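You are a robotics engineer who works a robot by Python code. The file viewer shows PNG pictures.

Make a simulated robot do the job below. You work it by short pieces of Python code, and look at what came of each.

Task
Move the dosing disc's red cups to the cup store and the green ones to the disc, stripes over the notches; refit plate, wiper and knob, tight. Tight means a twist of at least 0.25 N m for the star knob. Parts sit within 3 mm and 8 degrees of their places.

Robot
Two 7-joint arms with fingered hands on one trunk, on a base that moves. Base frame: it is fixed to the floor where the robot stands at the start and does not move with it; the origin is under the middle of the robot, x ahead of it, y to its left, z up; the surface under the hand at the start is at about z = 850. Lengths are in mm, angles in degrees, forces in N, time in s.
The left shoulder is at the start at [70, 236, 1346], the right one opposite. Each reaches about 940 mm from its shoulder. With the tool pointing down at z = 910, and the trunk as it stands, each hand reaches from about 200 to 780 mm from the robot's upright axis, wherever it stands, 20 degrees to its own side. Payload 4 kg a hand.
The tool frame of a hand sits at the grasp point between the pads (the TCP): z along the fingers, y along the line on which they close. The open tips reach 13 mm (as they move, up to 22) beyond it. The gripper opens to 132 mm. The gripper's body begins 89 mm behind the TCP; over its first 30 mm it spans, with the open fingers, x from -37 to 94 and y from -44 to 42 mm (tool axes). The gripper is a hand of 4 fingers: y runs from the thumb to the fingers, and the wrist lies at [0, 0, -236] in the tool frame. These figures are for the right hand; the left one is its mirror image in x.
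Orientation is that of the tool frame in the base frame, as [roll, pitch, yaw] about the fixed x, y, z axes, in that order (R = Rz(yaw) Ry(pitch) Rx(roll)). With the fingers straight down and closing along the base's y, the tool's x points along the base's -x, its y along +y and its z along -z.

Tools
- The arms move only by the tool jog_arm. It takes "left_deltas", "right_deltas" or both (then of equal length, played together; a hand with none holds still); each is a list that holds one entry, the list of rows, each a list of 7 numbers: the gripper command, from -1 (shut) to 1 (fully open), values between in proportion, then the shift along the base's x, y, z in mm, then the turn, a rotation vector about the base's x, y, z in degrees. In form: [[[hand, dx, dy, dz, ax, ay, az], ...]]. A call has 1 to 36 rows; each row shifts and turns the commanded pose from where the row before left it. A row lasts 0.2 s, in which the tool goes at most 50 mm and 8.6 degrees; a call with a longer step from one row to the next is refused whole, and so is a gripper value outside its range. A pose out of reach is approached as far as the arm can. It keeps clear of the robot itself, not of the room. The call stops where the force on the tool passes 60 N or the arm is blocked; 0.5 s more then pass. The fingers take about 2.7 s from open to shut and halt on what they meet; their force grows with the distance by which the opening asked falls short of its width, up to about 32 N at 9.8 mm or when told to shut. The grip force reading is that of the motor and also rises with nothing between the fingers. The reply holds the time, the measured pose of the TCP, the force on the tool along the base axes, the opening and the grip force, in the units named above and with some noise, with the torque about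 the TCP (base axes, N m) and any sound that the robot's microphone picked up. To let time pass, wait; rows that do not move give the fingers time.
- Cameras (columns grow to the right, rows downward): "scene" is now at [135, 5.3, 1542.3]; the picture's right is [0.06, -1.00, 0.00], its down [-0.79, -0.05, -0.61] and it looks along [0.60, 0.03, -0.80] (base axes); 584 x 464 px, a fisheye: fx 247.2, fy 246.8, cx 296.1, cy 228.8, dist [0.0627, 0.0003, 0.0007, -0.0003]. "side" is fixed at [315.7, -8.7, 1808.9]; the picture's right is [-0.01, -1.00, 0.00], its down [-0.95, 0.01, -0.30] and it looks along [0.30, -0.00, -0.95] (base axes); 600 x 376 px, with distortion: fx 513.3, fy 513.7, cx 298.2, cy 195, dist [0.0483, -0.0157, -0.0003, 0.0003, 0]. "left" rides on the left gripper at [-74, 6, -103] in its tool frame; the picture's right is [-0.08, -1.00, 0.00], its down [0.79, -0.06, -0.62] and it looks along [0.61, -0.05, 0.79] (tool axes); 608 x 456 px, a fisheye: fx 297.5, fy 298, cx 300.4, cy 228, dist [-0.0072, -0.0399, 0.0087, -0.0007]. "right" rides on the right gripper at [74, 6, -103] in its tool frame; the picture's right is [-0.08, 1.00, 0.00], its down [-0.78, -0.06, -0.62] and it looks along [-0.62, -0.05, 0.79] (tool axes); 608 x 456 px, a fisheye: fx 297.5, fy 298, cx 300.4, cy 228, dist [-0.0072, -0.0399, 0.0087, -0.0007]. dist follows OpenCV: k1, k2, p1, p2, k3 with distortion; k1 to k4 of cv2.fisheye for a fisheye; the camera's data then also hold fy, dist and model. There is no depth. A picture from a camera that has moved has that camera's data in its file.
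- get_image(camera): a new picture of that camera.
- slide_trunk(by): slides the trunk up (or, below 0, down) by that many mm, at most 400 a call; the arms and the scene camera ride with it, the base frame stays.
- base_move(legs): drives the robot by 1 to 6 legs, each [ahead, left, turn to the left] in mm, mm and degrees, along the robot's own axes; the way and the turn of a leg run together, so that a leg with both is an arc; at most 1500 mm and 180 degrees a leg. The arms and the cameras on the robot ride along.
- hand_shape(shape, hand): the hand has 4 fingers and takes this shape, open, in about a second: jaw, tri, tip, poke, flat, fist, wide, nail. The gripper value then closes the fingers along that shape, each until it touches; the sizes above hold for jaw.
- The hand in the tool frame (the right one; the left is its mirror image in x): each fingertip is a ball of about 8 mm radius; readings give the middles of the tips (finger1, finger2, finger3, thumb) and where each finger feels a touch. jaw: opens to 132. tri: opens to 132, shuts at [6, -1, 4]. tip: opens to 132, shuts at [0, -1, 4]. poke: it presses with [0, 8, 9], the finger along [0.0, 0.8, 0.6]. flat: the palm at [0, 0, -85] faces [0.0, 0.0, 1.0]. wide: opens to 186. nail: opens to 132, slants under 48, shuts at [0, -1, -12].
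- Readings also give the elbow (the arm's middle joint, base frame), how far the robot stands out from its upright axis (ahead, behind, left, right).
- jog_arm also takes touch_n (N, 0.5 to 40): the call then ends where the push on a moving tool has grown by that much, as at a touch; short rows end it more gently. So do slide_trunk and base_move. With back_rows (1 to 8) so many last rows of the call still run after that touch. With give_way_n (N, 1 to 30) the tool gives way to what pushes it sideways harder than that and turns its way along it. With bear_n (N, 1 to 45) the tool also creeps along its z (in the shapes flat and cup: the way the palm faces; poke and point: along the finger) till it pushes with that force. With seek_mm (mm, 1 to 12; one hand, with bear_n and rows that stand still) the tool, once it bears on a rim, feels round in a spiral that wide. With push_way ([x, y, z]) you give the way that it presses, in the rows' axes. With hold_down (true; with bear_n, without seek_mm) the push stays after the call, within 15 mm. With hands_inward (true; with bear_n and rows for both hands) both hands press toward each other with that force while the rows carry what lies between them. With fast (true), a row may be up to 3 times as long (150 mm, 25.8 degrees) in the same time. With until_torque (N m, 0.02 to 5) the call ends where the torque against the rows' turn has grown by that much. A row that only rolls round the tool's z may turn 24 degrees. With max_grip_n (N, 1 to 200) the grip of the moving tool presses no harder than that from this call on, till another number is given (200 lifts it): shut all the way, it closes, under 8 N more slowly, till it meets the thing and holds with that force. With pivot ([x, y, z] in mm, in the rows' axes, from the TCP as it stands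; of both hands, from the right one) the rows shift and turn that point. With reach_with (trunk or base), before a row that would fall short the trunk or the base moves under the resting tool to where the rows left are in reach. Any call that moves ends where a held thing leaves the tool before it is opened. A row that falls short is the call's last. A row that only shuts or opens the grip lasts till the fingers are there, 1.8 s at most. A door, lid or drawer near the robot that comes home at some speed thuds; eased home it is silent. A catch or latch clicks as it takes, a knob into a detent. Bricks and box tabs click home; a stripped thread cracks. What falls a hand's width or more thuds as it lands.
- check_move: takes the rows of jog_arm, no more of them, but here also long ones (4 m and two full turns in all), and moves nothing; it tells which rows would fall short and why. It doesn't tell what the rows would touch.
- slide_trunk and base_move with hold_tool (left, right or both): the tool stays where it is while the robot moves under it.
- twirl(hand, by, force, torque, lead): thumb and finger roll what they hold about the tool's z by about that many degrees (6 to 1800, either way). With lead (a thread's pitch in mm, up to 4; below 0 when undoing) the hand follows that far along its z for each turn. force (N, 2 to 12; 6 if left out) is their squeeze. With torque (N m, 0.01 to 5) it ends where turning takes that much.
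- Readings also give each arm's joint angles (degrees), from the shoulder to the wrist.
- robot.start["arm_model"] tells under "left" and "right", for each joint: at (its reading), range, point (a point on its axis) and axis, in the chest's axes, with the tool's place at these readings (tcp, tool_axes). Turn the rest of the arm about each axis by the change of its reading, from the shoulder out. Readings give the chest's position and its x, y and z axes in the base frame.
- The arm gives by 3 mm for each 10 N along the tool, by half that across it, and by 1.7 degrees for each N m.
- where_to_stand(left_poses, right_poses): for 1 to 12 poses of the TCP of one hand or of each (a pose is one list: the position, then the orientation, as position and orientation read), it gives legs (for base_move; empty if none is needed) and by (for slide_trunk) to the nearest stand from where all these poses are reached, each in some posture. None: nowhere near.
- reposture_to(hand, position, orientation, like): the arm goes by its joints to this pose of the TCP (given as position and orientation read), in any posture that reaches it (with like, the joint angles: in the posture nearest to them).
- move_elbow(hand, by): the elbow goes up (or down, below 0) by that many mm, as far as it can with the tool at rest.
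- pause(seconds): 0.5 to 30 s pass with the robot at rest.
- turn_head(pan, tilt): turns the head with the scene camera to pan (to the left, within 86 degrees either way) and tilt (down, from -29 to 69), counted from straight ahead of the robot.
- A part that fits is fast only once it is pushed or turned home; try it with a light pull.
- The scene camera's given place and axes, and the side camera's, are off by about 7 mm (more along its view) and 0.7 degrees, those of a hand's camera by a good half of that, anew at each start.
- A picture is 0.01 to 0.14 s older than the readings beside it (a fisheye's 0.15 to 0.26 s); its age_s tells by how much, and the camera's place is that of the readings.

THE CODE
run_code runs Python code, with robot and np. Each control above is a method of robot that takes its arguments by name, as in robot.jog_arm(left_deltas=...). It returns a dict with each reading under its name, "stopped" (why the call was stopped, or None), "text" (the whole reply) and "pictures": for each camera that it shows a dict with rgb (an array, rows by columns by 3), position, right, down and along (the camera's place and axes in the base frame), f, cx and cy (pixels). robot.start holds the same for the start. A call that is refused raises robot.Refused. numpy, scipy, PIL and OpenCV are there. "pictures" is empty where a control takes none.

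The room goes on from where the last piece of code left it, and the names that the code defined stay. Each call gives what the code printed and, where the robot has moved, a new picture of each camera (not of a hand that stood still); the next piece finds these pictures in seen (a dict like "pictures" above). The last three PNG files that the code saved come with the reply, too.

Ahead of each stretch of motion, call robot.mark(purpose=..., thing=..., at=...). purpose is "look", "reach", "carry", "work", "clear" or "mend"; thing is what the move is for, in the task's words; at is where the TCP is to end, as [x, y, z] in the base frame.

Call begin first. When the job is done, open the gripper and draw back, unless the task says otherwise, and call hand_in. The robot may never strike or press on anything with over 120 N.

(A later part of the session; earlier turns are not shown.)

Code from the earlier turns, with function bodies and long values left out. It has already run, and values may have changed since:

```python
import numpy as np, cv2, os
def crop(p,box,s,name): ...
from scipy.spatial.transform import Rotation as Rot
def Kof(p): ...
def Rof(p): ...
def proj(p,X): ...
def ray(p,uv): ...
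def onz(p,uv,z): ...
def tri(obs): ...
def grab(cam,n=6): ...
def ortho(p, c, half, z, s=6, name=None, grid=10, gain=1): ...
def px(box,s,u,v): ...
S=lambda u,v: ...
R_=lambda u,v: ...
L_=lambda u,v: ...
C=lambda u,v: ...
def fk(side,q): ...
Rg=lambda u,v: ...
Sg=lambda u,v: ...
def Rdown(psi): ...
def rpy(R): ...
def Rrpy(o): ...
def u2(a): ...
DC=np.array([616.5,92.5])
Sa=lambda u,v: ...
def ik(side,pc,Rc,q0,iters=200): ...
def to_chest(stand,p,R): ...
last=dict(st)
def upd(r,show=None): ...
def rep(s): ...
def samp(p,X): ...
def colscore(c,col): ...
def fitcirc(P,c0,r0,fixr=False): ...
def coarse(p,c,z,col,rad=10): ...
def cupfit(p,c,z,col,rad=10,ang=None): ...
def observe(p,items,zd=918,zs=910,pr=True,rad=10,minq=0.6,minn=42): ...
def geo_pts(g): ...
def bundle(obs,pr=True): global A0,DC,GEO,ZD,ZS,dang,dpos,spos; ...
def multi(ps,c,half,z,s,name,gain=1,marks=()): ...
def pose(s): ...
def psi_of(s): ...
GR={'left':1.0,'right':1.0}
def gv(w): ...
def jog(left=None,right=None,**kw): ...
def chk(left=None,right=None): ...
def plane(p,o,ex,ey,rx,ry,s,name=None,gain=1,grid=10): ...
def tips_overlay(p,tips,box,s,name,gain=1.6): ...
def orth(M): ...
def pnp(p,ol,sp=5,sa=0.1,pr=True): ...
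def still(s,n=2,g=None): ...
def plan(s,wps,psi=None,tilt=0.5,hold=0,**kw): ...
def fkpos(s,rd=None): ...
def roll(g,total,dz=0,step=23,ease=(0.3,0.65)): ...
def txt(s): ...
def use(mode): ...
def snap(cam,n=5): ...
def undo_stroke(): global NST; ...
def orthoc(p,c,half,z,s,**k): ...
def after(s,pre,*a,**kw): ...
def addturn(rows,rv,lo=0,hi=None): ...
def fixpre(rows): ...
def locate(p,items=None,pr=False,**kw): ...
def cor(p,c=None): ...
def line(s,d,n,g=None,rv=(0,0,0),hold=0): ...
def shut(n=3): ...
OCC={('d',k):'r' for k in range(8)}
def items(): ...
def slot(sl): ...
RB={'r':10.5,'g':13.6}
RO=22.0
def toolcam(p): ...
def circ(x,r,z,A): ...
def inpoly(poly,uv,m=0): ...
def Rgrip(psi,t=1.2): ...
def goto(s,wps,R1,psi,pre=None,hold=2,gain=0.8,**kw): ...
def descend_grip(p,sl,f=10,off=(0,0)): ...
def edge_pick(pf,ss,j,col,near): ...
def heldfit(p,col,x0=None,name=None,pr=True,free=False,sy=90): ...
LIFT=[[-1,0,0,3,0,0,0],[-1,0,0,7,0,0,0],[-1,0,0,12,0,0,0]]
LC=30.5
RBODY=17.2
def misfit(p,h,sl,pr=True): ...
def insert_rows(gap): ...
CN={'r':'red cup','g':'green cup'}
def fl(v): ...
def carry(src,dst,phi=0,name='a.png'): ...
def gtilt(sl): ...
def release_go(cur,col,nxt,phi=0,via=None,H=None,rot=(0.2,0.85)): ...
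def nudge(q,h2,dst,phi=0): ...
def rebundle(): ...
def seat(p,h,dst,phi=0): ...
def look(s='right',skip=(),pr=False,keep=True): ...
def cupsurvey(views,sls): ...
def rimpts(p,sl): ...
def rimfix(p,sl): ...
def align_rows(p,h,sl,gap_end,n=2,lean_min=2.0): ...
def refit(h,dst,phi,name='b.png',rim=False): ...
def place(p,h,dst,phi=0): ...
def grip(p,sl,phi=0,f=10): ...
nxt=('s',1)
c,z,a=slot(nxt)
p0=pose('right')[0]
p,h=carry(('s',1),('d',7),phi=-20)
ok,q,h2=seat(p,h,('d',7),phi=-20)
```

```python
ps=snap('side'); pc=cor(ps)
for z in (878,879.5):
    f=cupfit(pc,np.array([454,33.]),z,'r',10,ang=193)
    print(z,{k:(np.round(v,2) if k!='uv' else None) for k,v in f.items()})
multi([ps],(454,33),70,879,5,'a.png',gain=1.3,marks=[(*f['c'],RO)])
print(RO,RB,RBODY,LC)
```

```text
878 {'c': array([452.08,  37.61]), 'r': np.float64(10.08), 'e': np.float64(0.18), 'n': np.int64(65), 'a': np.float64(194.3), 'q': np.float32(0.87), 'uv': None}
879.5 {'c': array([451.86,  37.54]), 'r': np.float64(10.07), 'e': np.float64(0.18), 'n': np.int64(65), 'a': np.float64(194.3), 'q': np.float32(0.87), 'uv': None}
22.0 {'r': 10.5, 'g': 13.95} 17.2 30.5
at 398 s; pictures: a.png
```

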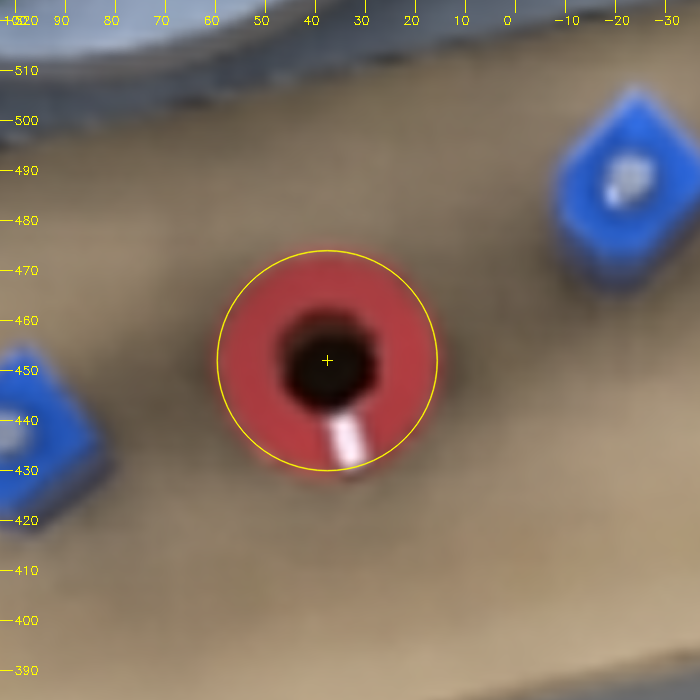

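```python
OCC[('d',7)]='g'; p0=pose('right')[0]; g=gv(52); cb=np.array([452.0,37.5]); zb=879.0
robot.mark(purpose='clear',thing=CN['g'],at=fl([*p0[:2],p0[2]+25]))
jog(right=[[g,0,0,0,0,0,0]])
robot.mark(purpose='reach',thing=CN['r'],at=fl([*cb,zb+6]))
wps=[[*p0[:2],984],[560,60,984],[*cb,955],[*cb,zb+30]]
rows=goto('right',wps,Rgrip(194.3,1.2),194.3,vmax=34,blend=20,rot=(0.12,0.84),gain=1.0); t_=chk(right=rows); print(len(rows),t_)
assert 'every row is in reach' in t_
jog(right=rows); rep('right')
p=snap('right'); pc=cor(p)
for z in (877,879,881):
    f=cupfit(pc,cb,z,'r',10,ang=194)
    print(z,{k:(np.round(v,2) if k!='uv' else None) for k,v in f.items()})
print(p['tcp'], p['Rt'][:,2])
multi([p],cb,45,879,7,'a.png',gain=1.2,marks=[(*f['c'],RO)])
```

```text
24 every row is in reach
right fingertips at the last pose, as now bent (base frame): [[424.0, 7.0, 904.0], [418.0, 29.0, 904.0], [411.0, 51.0, 904.0], [487.0, 47.0, 904.0]]
right t 405.4 p [450.4  38.  908.2] psi 194.5 z [-0.026 -0.005] F [1.0, 0.3, -0.1] T [0.03, -0.01, -0.01] w 52.2 gf 0.0 
   q [91.0, 10.0, -114.7, 113.7, -66.7, -7.6, 7.3] tips [[22.1, 34.4, 4.3], [-0.3, 34.7, 5.0], [-23.4, 35.0, 5.0], [0.4, -35.7, 5.0]]
877 {'c': array([451.47,  39.46]), 'r': np.float64(10.55), 'e': np.float64(0.13), 'n': np.int64(68), 'a': np.float64(192.92), 'q': np.float32(0.83), 'uv': None}
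879 {'c': array([451.71,  38.39]), 'r': np.float64(10.4), 'e': np.float64(0.12), 'n': np.int64(68), 'a': np.float64(192.97), 'q': np.float32(0.84), 'uv': None}
881 {'c': array([451.94,  37.32]), 'r': np.float64(10.24), 'e': np.float64(0.12), 'n': np.int64(68), 'a': np.float64(193.02), 'q': np.float32(0.84), 'uv': None}
[450.4  38.  908.2] [-0.02530441 -0.00488739 -0.99966784]
at 405 s; pictures: scene, right, side, a.png
```

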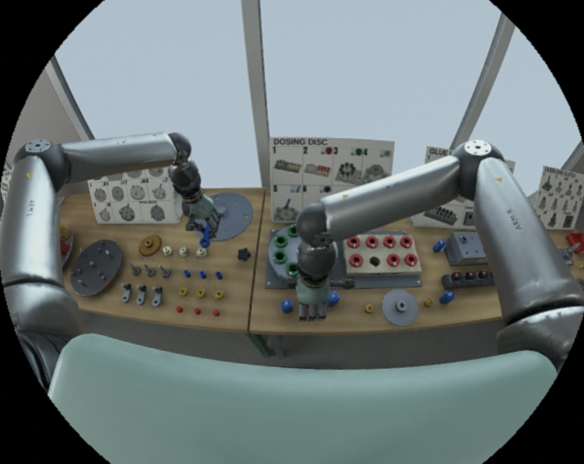

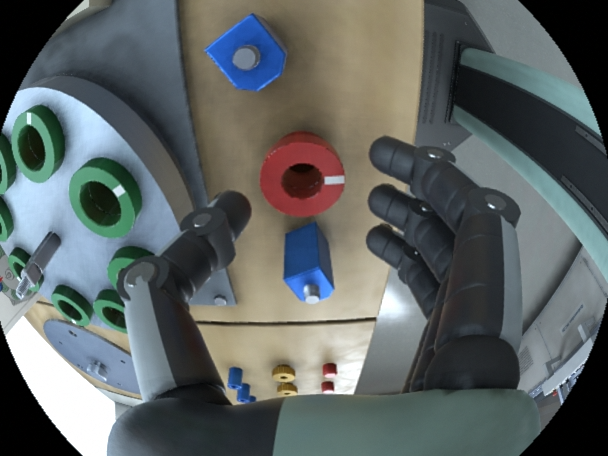

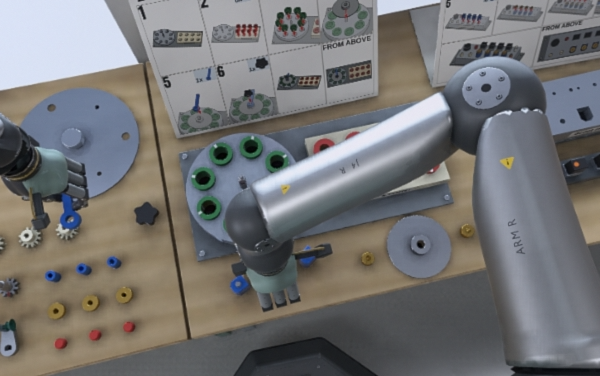

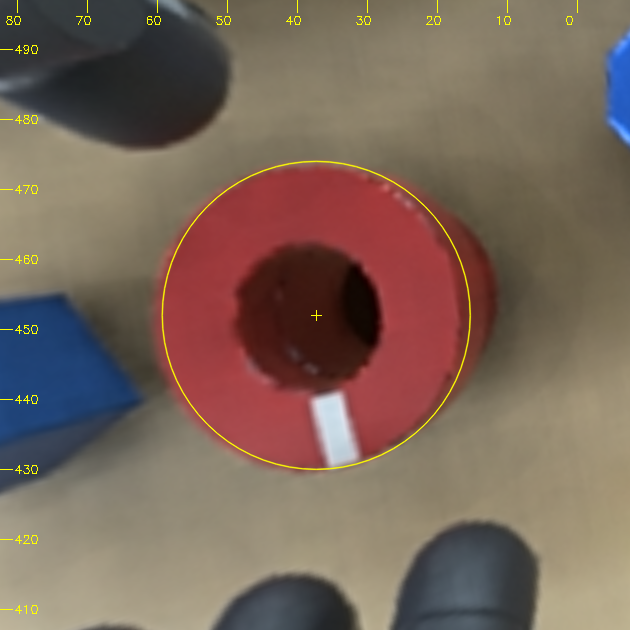

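```python
p=look(keep=False,pr=True)
for z in (878,879,880):
    f=cupfit(p['fix'],cb,z,'r',10,ang=194)
    print(z,{k:(np.round(v,2) if k!='uv' else None) for k,v in f.items()})
```

```text
right d 1 [629.7 169. ] [-1.4  0.2] r 13.5 e 0.19 n 68 da -2.2 q 0.80
right d 2 [572.9 156.8] [-1.2  0.4] r 13.7 e 0.12 n 45 da -10.5 q 0.57
right d 4 [554.5  50.9] [-0.7  0.5] r 13.8 e 0.11 n 68 da -0.9 q 0.84
right d 5 [602.8  19.9] [-1.4  1. ] r 13.9 e 0.10 n 68 da 2.5 q 0.79
right 4 shift [ 0.11 -0.9   0.76 -0.05 -0.01 -0.11] sd [0.44 0.29 0.46 0.09 0.09 0.09] px 0.21 given-reading [-0.9 -0.4 -0.1]
  true [449.8  36.7 908.8] psi 194.4 z [-0.025 -0.006]
878 {'c': array([451.78,  38.31]), 'r': np.float64(10.52), 'e': np.float64(0.13), 'n': np.int64(68), 'a': np.float64(192.82), 'q': np.float32(0.84), 'uv': None}
879 {'c': array([451.9 ,  37.78]), 'r': np.float64(10.45), 'e': np.float64(0.13), 'n': np.int64(68), 'a': np.float64(192.84), 'q': np.float32(0.84), 'uv': None}
880 {'c': array([452.01,  37.24]), 'r': np.float64(10.37), 'e': np.float64(0.13), 'n': np.int64(68), 'a': np.float64(192.86), 'q': np.float32(0.84), 'uv': None}
at 405 s; pictures: none, as the robot has not moved
```

```python
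cb=np.array([451.9,37.8]); d=np.r_[cb,885.0]-p['true']; print(d)
r=jog(right=line('right',d,5,rv=(0,0,-1.3),hold=2),touch_n=3); rep('right')
q=snap('right'); hh=heldfit(q,'r',name='a.png')
print(r['stopped'])
```

```text
[  2.14678204   1.13611353 -23.84297976]
right t 407.4 p [452.8  39.6 884.5] psi 193.1 z [-0.028 -0.008] F [-0.5, 0.1, -0.5] T [0.02, -0.03, 0.03] w 52.2 gf 0.0 
   q [88.3, 9.3, -116.3, 110.4, -65.4, -9.3, 6.3] tips [[22.1, 34.4, 4.3], [-0.3, 34.7, 5.0], [-23.4, 35.0, 5.0], [0.4, -35.7, 5.0]]
  held top [1. 1. 7.] tilt [1.1 0. ] bottom [ 1.   0.4 37.5] stripe 90.1 n [89 38  8 18 16] res 0.27 
None
at 407 s; pictures: scene, right, side, a.png
```

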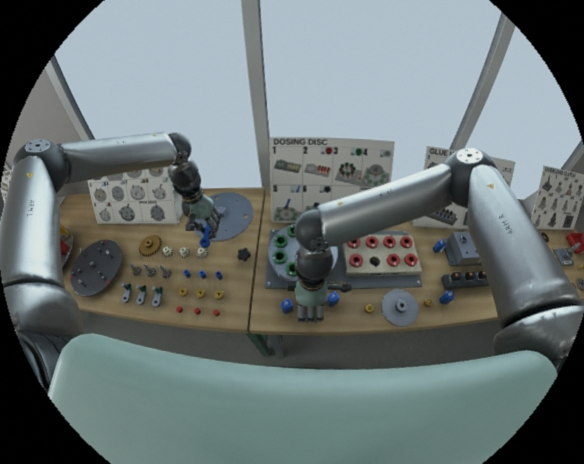

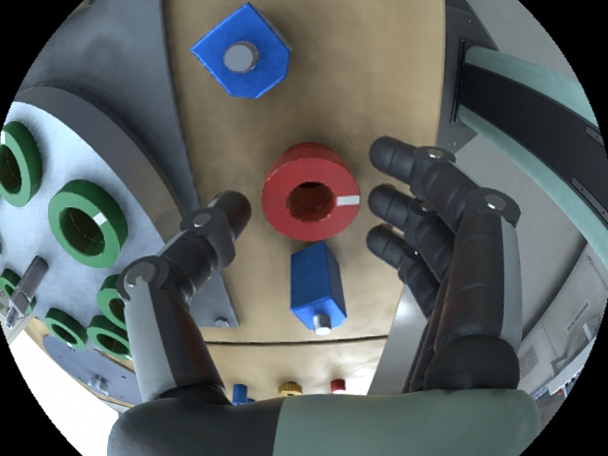

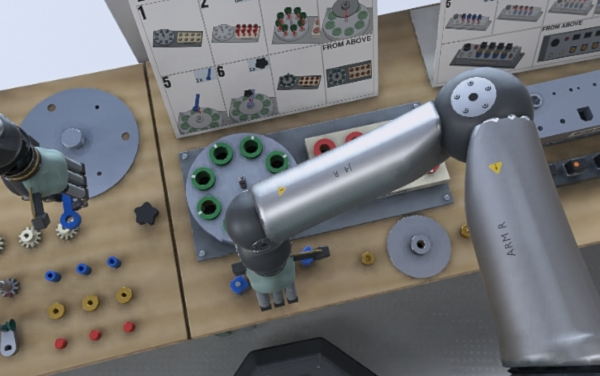

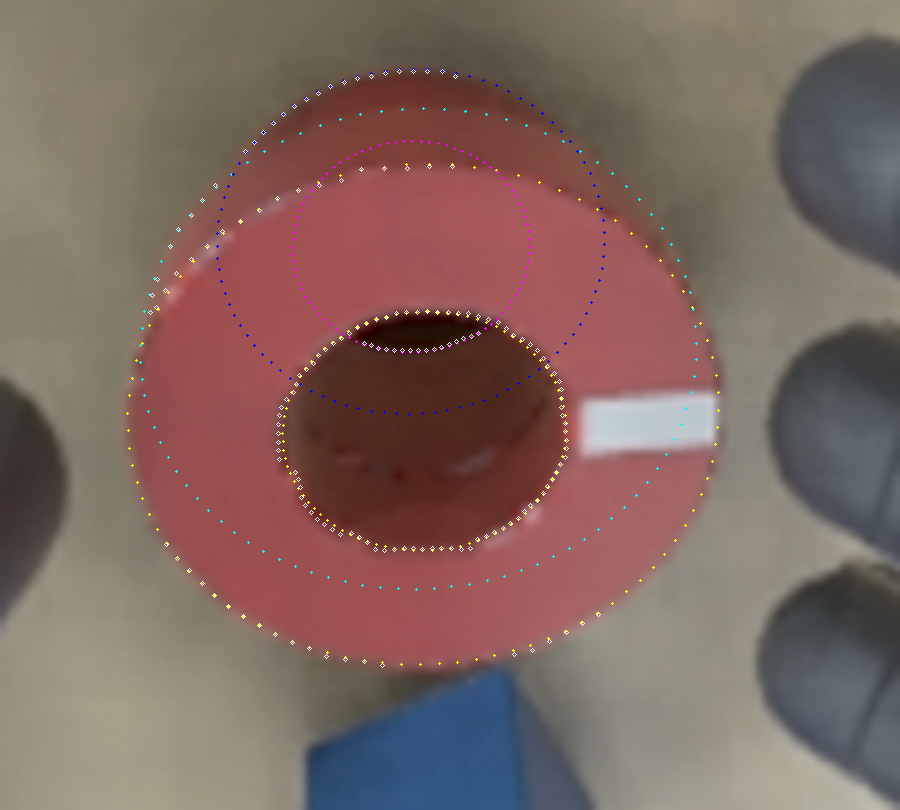

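```python
R=pose('right')[1]; e=R@np.array([0.8,1.2,0]); g=GR['right']
jog(right=[[g,float(e[0]),float(e[1]),-1.0,0,0,0]]+shut(7),max_grip_n=10); T=last['right_fingertips']
print('  w',last['right_width'],'gf',last['right_grip_force'],'tips y',[t[1] for t in T],'touch',last.get('right_touch'))
rep('right')
q=snap('right'); hh=heldfit(q,'r',name='a.png')
```

```text
w 30.5 gf 9.1 tips y [14.6, 27.8, 15.1, -28.6] touch [[17.8, 10.7, 4.9], [1.1, 22.7, 5.1], [-18.6, 11.3, 5.8], [-1.9, -21.7, 3.5]]
right t 410.0 p [451.8  38.5 884.7] psi 193.1 z [-0.028 -0.008] F [0.4, -0.1, -0.5] T [-0.01, -0.02, -0.01] w 30.5 gf 9.1 
   q [88.1, 9.4, -116.4, 110.5, -65.3, -9.5, 6.3] tips [[22.8, 14.6, 5.9], [0.2, 27.8, 5.9], [-23.2, 15.1, 5.2], [0.7, -28.6, 3.6]]
  held top [-0.4 -0.3  6.1] tilt [ 1.3 -0.3] bottom [-0.5 -1.  36.6] stripe 88.1 n [84 37  8 18 15] res 0.27
at 410 s; pictures: scene, right, side, a.png
```

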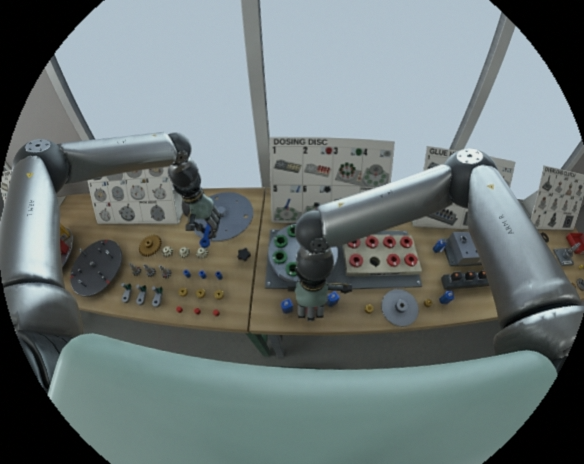

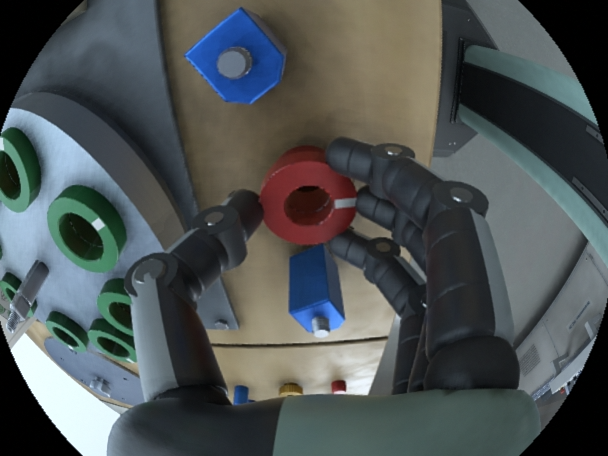

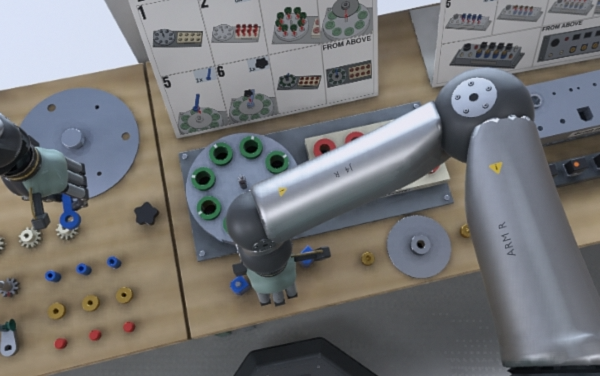

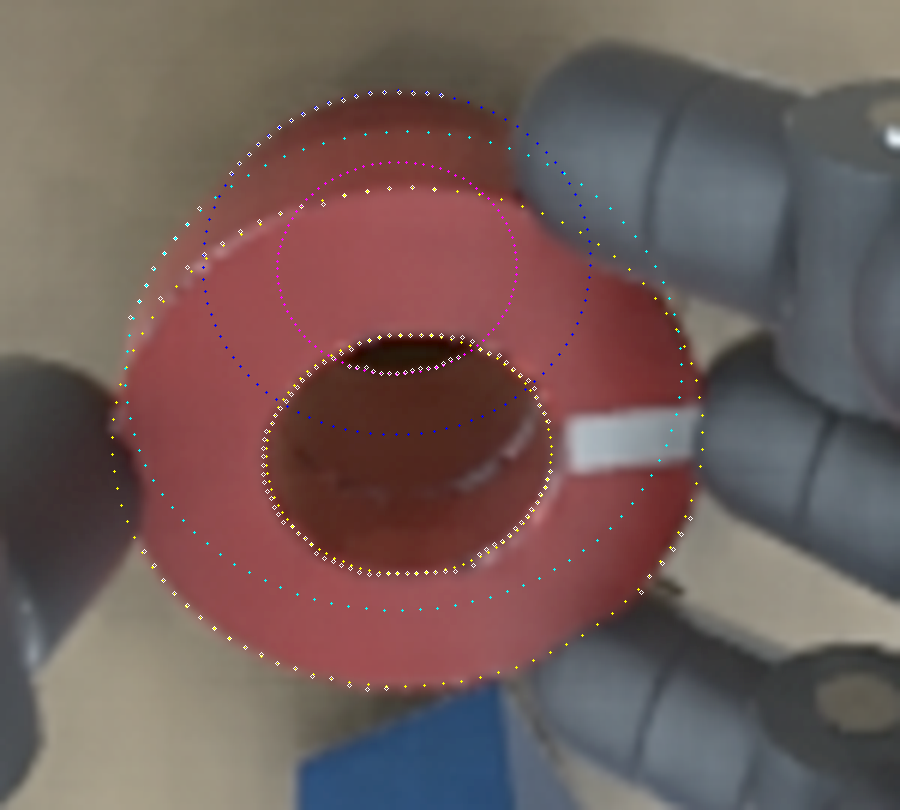

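```python
dst=('s',1); c,z,a=slot(dst); p0=pose('right')[0]
robot.mark(purpose='carry',thing=CN['r']+', to the cup store',at=fl([*c,z+7]))
rows=goto('right',[[*p0[:2],968],[*c,962],[*c,z+36]],Rgrip(a-2),a-2,pre=LIFT,vmax=38,rot=(0.08,0.86),blend=22)
t_=chk(right=rows); assert 'every row is in reach' in t_, t_
r=jog(right=rows); rep('right'); assert not r['stopped']
p=look(); h=heldfit(p,'r',name='a.png',sy=90); h['yaw']-=0.8; h['col']='r'; misfit(p,h,dst)
```

```text
right t 413.4 p [ 638.1 -136.7  925. ] psi 190.4 z [-0.015 -0.003] F [-0.2, -0.6, -0.4] T [0.0, -0.02, 0.0] w 30.6 gf 10.1 
   q [96.8, 36.3, -120.2, 98.3, -63.7, 2.4, -29.4] tips [[22.8, 14.6, 5.9], [0.7, 26.8, 4.7], [-23.2, 15.1, 5.2], [0.7, -28.6, 3.6]]
right 5 shift [ 0.2   0.34 -0.75  0.02 -0.03 -0.03] sd [0.27 0.24 0.3  0.08 0.1  0.05] px 0.32 given-reading [-0.2 -0.6 -0.2]
  true [ 638.2 -136.9  924. ] psi 190.4 z [-0.015 -0.003]
  held top [-0.2 -0.2  5.4] tilt [ 1.5 -0.7] bottom [-0.5 -1.  35.9] stripe 87.4 n [67 23  7 16 17] res 0.22 
  to go xy [-1.1   0.04] gap 9.5 turn -1.4 lean [-0.8  0.5]
at 413 s; pictures: scene, right, side, a.png
```

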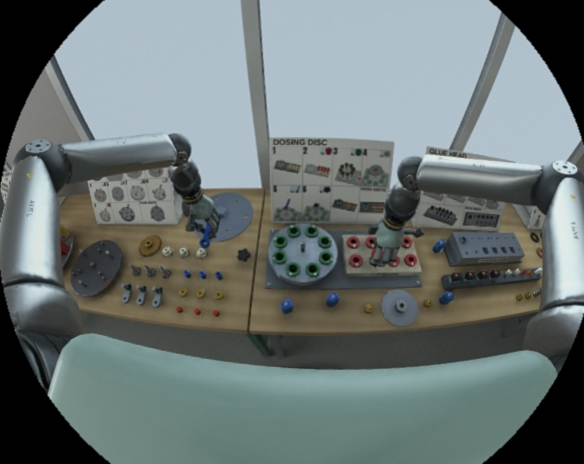

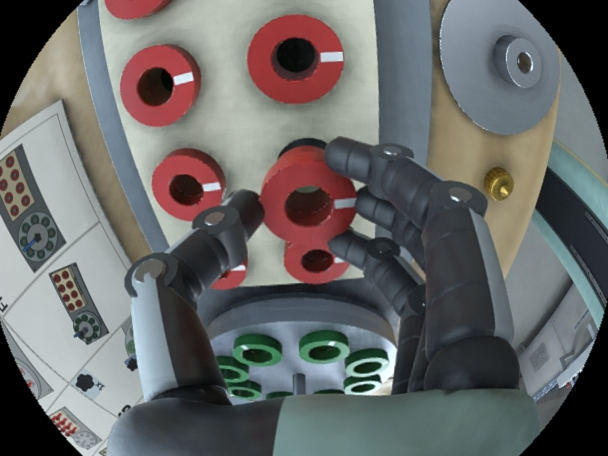

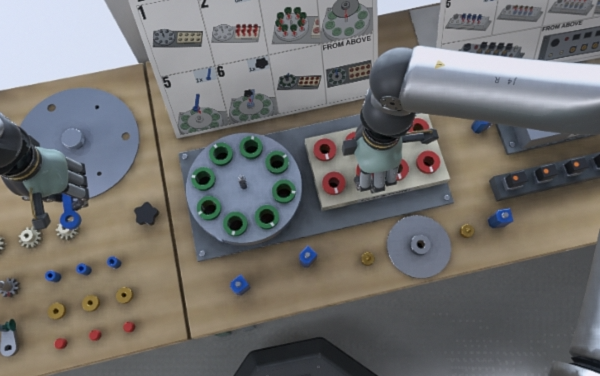

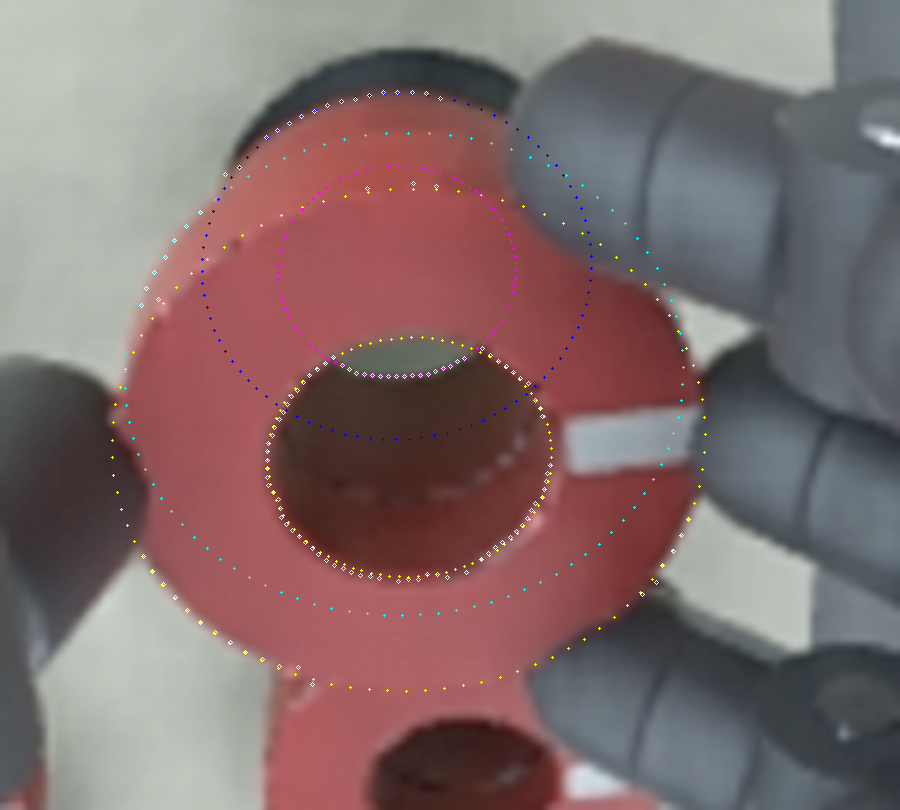

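```python
ok,q,h2=seat(p,h,dst)
print(ok); rep('right')
```

```text
rim 26 [-0.12 -0.25]
  to go xy [-1.23 -0.21] gap 9.5 turn -1.4 lean [-0.8  0.5]
right 5 shift [ 0.79  0.84 -0.46  0.01 -0.05 -0.17] sd [0.28 0.22 0.29 0.08 0.1  0.06] px 0.3 given-reading [-0.7 -0.4  0.2]
  true [ 636.9 -137.2  916.7] psi 189.0 z [-0.016 -0.004]
  rim 19 [-0.12 -0.28]
  held top [-0.2 -0.2  5.5] tilt [ 1.5 -0.9] bottom [-0.7 -1.  36. ] stripe 87.7 n [80 22  7 18 16] res 0.21 
  to go xy [ 0.08 -0.03] gap 2.0 turn 0.3 lean [-0.9  0.5]
STOPPED: stopped in row 9 (right hand): the force on the tool changed by as much as was asked; the commanded pose now lies on the row's line, as far along as the tool got
right 5 shift [-0.64  0.42  0.1   0.   -0.07 -0.08] sd [0.23 0.21 0.25 0.08 0.1  0.05] px 0.37 given-reading [-0.4 -0.8 -0.1]
  true [ 637.2 -137.1  894.6] psi 189.1 z [-0.016 -0.002]
  held top [-0.4 -0.2  5.2] tilt [ 1.4 -1.1] bottom [-1.  -1.  35.7] stripe 87.0 n [85 45  8  1 15] res 0.19 
  to go xy [ 0.   -0.24] gap -19.7 turn -0.5 lean [-1.2  0.3]
  F [-0.7, 1.4, 1.2] SEATED
True
right t 416.5 p [ 638.  -136.7  894.6] psi 189.2 z [-0.017 -0.003] F [-0.7, 1.4, 1.2] T [0.03, 0.01, -0.01] w 30.6 gf 10.3 
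   q [93.2, 35.5, -120.7, 95.9, -61.4, 0.5, -29.4] tips [[22.8, 14.6, 5.9], [0.7, 26.8, 4.7], [-23.2, 15.1, 5.2], [0.7, -28.6, 3.6]]
at 416 s; pictures: scene, right, side, b.png
```

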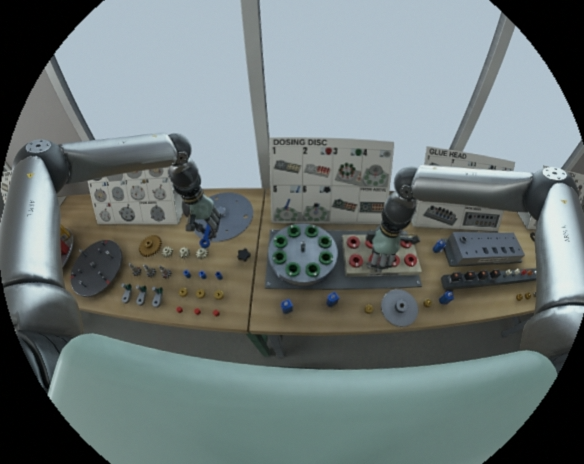

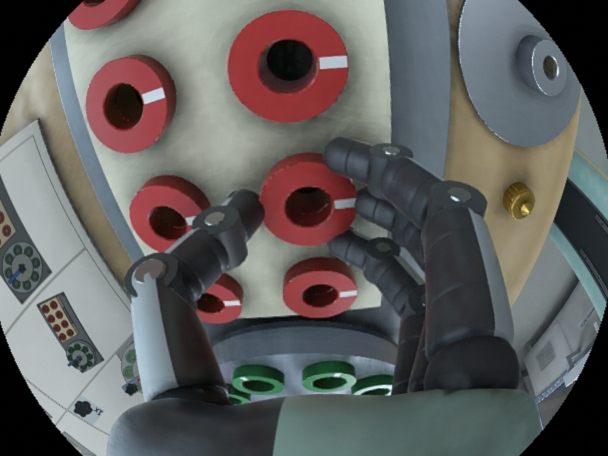

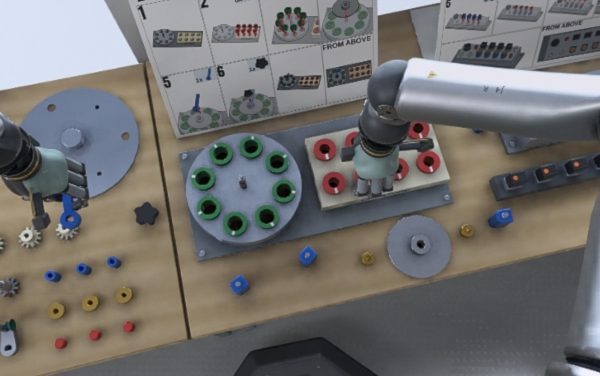

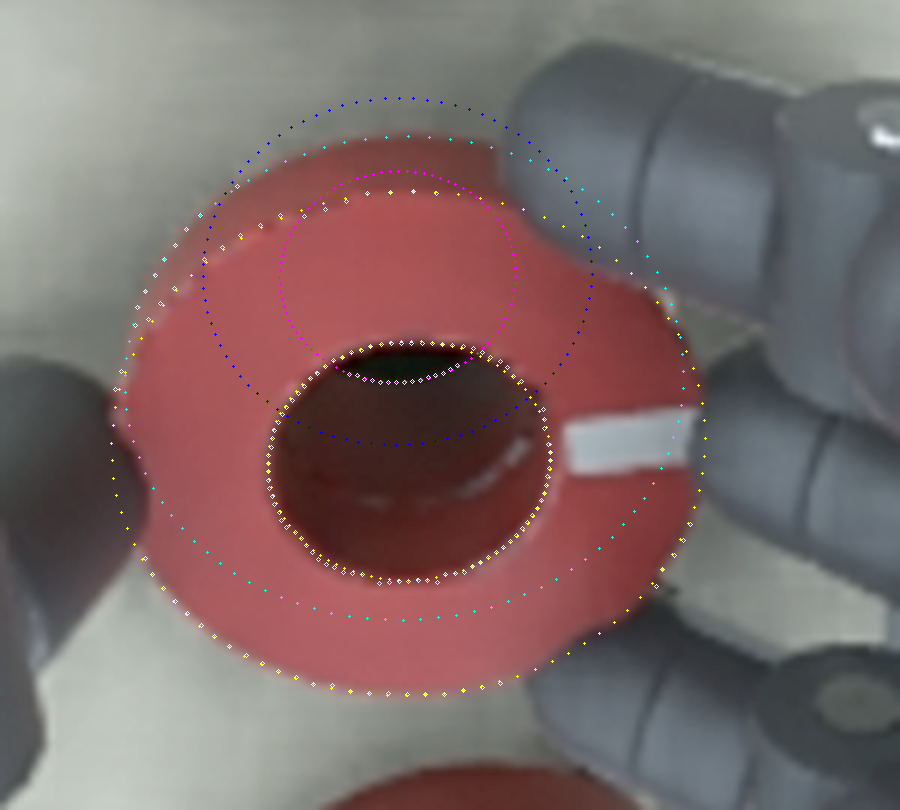

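```python
OCC[('s',1)]='r'
ps=snap('side')
ol=observe(ps,[i for i in items() if i[0]=='d'],ZD,ZS,rad=5)
multi([ps,q],(510,-235),70,853,4,'a.png',gain=1.2,marks=[(510,-235,60)])
multi([ps,q],(510,-235),30,869,9,'b.png',gain=1.2,marks=[(510,-235,18,8)])
multi([ps],DC,110,ZD,4,'c.png',gain=1.2)
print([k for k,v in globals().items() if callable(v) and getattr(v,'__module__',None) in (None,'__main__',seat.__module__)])
```

```text
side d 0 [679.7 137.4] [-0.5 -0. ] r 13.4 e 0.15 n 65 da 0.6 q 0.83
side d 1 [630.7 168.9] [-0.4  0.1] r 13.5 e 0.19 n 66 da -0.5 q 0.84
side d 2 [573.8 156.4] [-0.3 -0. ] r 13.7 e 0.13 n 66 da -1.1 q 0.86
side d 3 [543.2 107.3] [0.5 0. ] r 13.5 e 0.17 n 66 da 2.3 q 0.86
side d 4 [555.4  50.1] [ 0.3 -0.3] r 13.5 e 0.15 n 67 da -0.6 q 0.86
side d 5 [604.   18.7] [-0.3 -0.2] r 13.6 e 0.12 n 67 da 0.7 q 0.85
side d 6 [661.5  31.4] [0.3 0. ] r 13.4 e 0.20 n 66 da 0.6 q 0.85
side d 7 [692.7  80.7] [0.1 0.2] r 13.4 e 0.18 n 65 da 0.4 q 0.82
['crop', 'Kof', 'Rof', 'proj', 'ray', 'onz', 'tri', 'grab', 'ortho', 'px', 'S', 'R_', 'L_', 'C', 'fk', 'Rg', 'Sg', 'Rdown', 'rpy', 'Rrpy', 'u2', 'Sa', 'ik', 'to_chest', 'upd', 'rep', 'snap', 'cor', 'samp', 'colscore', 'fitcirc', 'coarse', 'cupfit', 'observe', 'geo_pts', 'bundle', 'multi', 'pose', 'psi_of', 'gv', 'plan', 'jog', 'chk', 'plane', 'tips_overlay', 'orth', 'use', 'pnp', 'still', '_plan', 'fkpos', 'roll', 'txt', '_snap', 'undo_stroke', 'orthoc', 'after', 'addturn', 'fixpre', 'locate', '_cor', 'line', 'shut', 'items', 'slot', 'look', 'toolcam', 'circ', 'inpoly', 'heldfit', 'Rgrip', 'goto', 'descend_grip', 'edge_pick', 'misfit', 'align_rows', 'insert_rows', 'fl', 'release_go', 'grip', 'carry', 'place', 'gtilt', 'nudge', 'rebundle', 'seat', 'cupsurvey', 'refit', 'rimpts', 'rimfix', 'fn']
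at 416 s; pictures: a.png, b.png, c.png
```

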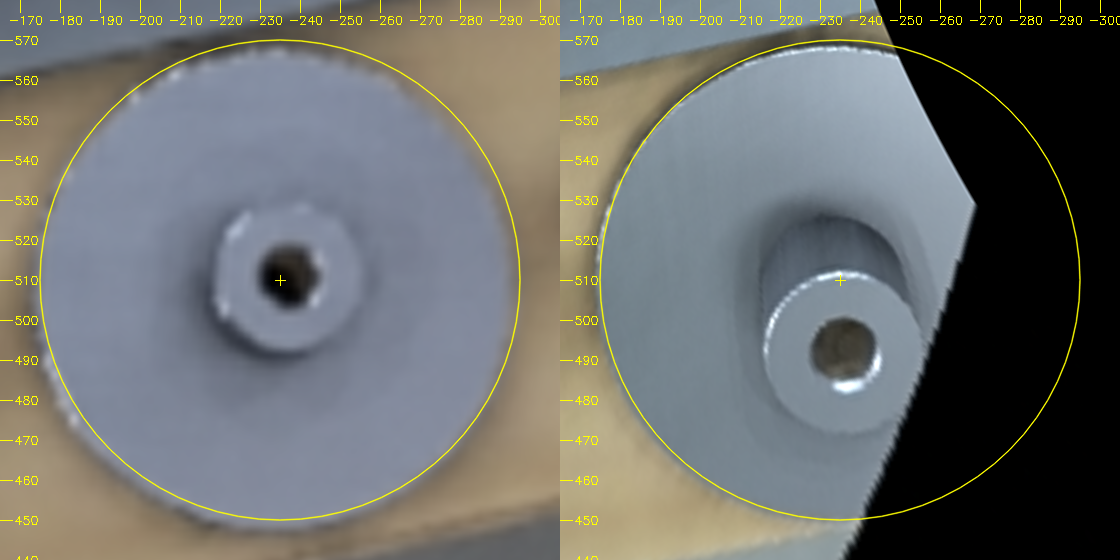

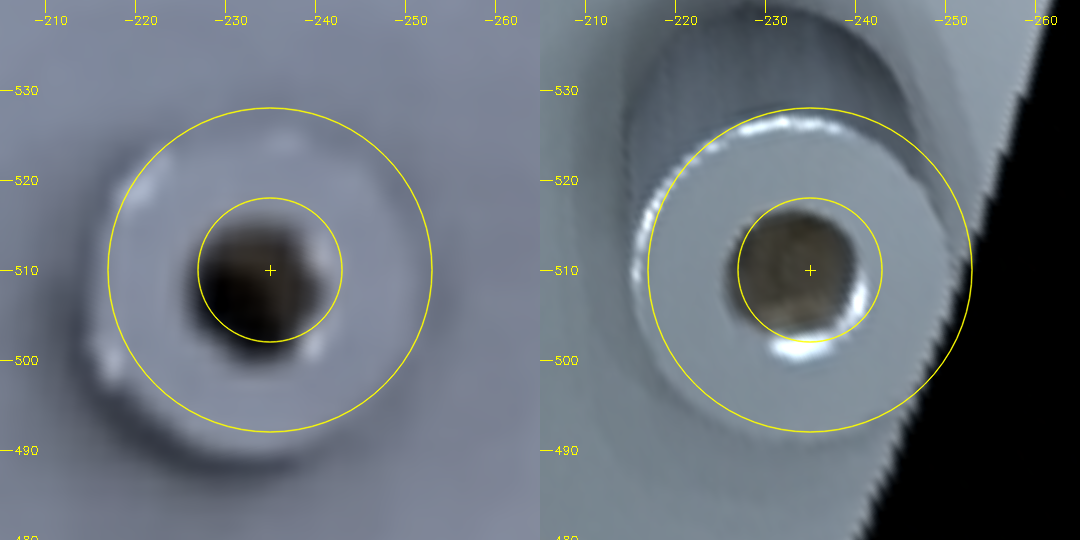

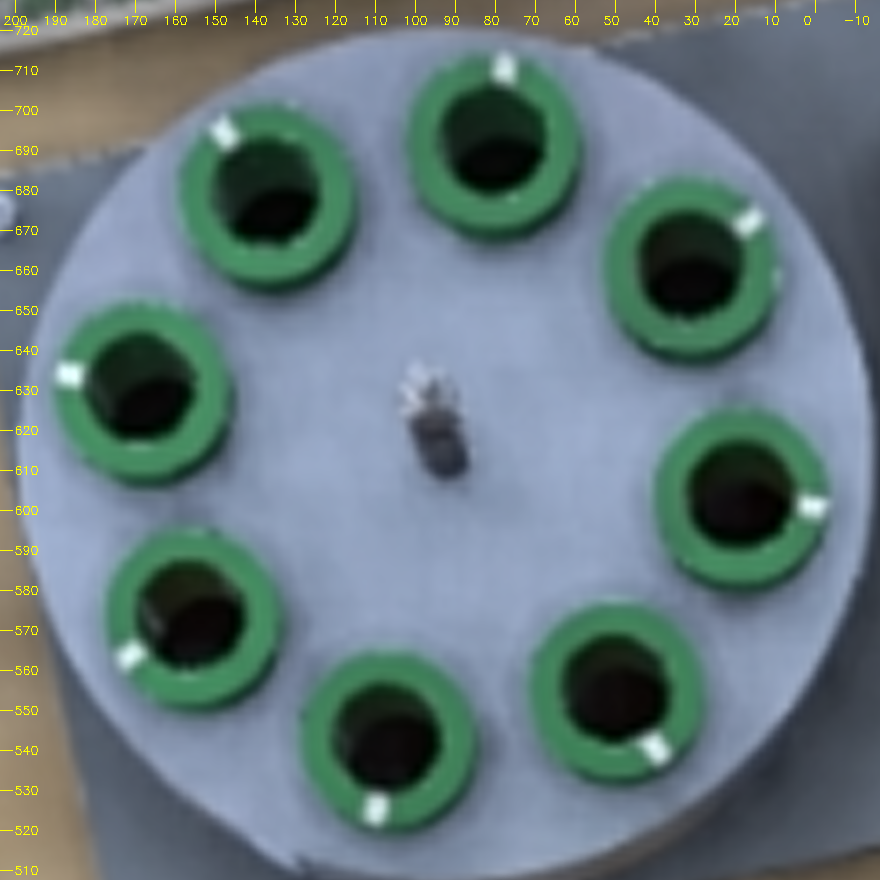

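```python
p0=pose('right')[0]; g=gv(52); cp=np.array([508.5,-233.5])
robot.mark(purpose='clear',thing=CN['r'],at=fl([*p0[:2],p0[2]+25]))
jog(right=[[g,0,0,0,0,0,0]])
robot.mark(purpose='reach',thing='plate',at=fl([*cp,869]))
wps=[[*p0[:2],930],[*cp,926],[*cp,893]]
rows=goto('right',wps,Rgrip(192.4,0.6),192.4,vmax=30,blend=18,rot=(0.2,0.85),gain=1.0); t_=chk(right=rows); print(len(rows))
assert 'every row is in reach' in t_,t_
jog(right=rows); rep('right')
p=look(keep=False)
multi([p['fix']|{'pre':False} if False else p],cp,30,868.5,12,'a.png',gain=1.2,marks=[(*cp,18,8)])
```

```text
12
right t 421.5 p [ 509.2 -233.5  895.5] psi 192.1 z [-0.014 -0.003] F [0.1, 0.1, -0.5] T [0.03, 0.01, 0.02] w 52.3 gf 0.1 
   q [93.6, 58.6, -123.7, 123.7, -63.1, -14.3, -31.0] tips [[23.5, 34.2, 5.7], [-0.2, 34.7, 5.2], [-22.9, 34.5, 5.0], [0.0, -35.5, 3.6]]
right 5 shift [ 0.38 -0.51 -1.   -0.02 -0.02  0.09] sd [0.53 0.32 0.51 0.09 0.1  0.1 ] px 0.27 given-reading [-1.4  0.1 -1.1]
  true [ 508.1 -233.9  893.4] psi 192.2 z [-0.013 -0.003]
at 422 s; pictures: scene, right, side, a.png
```

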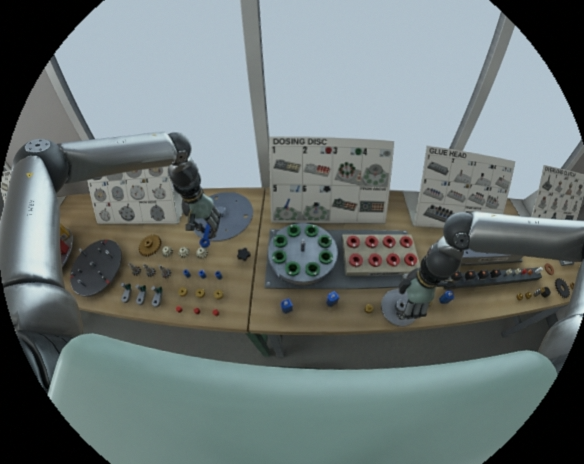

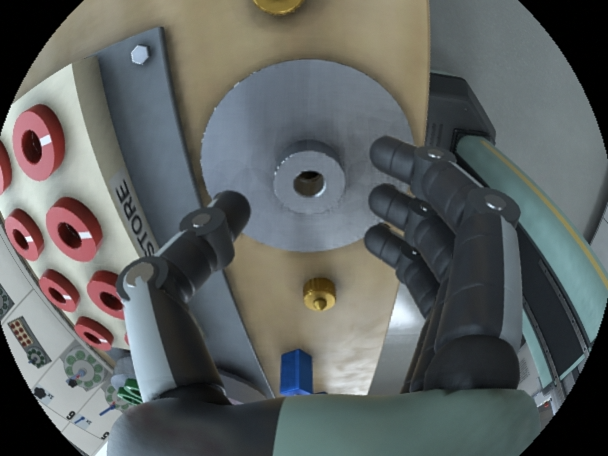

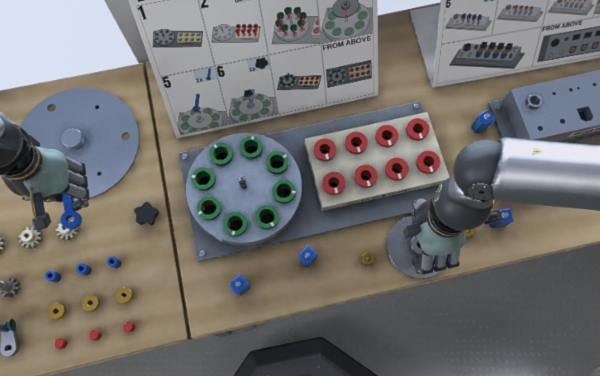

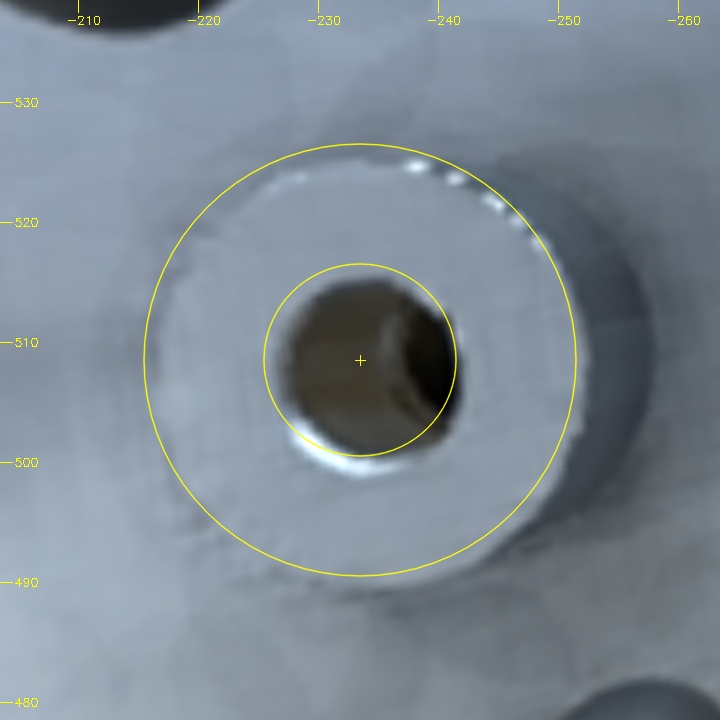

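```python
d=np.array([507.6,-234.3,870.2])-p['true']; g=GR['right']
r=jog(right=line('right',d,5,hold=2),touch_n=3); rep('right')
q=look(keep=False)
print(r['stopped'])
multi([q],cp,30,868.5,12,'a.png',gain=1.2,marks=[(*q['true'][:2],18,8)])
```

```text
right t 423.1 p [ 509.1 -234.2  870.8] psi 192.2 z [-0.012 -0.004] F [-0.3, -1.1, 0.9] T [0.01, -0.02, -0.03] w 52.3 gf 0.1 
   q [90.3, 57.5, -124.3, 121.0, -60.1, -16.2, -33.0] tips [[23.5, 34.2, 5.7], [-0.2, 34.7, 5.2], [-22.9, 34.5, 5.0], [0.0, -35.5, 3.6]]
right 4 shift [ 0.58  1.   -0.19  0.04 -0.   -0.01] sd [0.69 0.62 0.56 0.09 0.1  0.09] px 0.32 given-reading [-0.5 -0.1 -0.5]
  true [ 509.2 -233.2  870.1] psi 192.2 z [-0.012 -0.002]
None
at 423 s; pictures: scene, right, side, a.png
```

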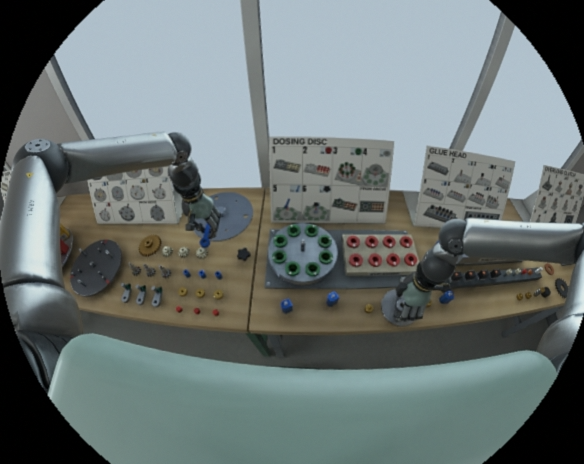

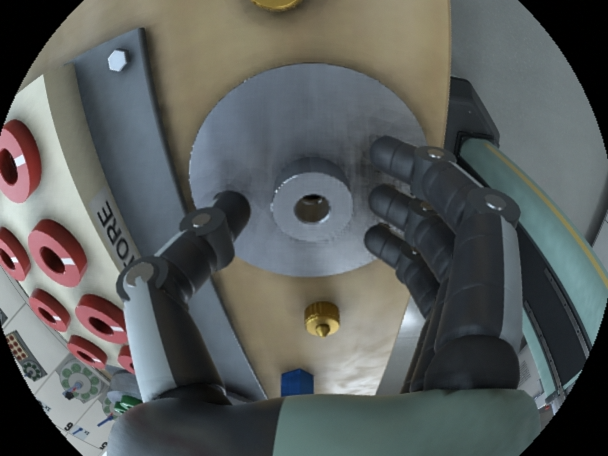

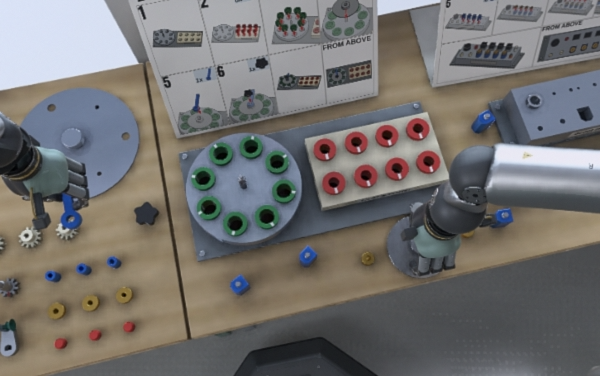

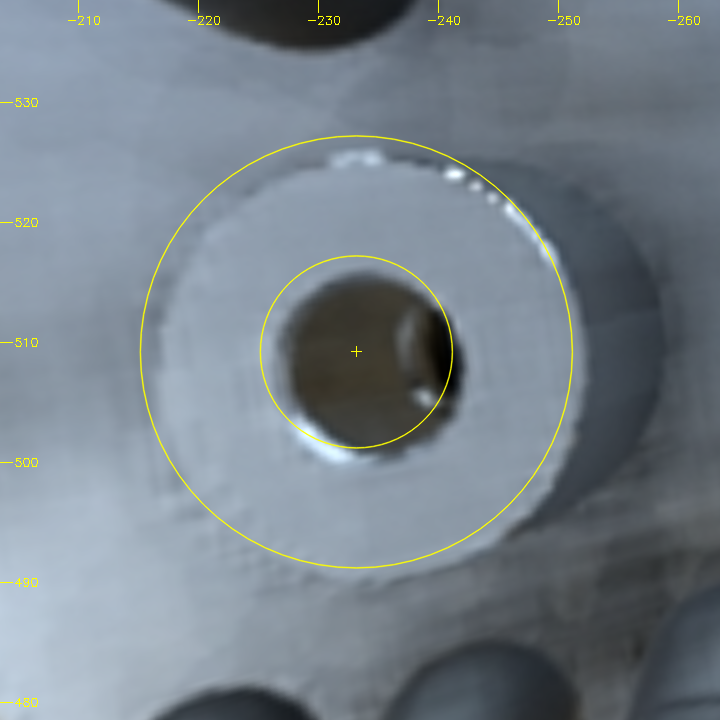

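```python
jog(right=[[g,-1.2,-1.0,-0.8,0,0,0]]+shut(8),max_grip_n=18); rep('right'); print(last.get('right_touch'))
q=look(keep=False)
multi([q],cp,30,868.5,12,'a.png',gain=1.2,marks=[(*q['true'][:2],18,8)])
```

```text
right t 426.2 p [ 508.3 -233.6  870.3] psi 192.2 z [-0.014 -0.003] F [1.2, -0.2, 0.7] T [-0.02, 0.05, 0.05] w 18.3 gf 12.3 
   q [90.2, 57.6, -124.4, 120.9, -60.0, -16.3, -33.2] tips [[23.9, 1.2, 4.1], [0.6, 23.0, 5.9], [-23.2, 5.6, 4.0], [-0.3, -23.9, 3.3]]
[[17.2, 0.0, 4.0], [0.2, 16.5, 5.1], [-16.5, 4.1, 3.6], [-0.3, -16.5, 2.8]]
right 4 shift [ 0.28 -1.02 -1.66  0.04 -0.    0.01] sd [0.68 0.59 0.55 0.09 0.1  0.09] px 0.23 given-reading [-0.7 -0.5 -0.2]
  true [ 507.9 -235.   868.5] psi 192.2 z [-0.014 -0.002]
at 426 s; pictures: scene, right, side, a.png
```

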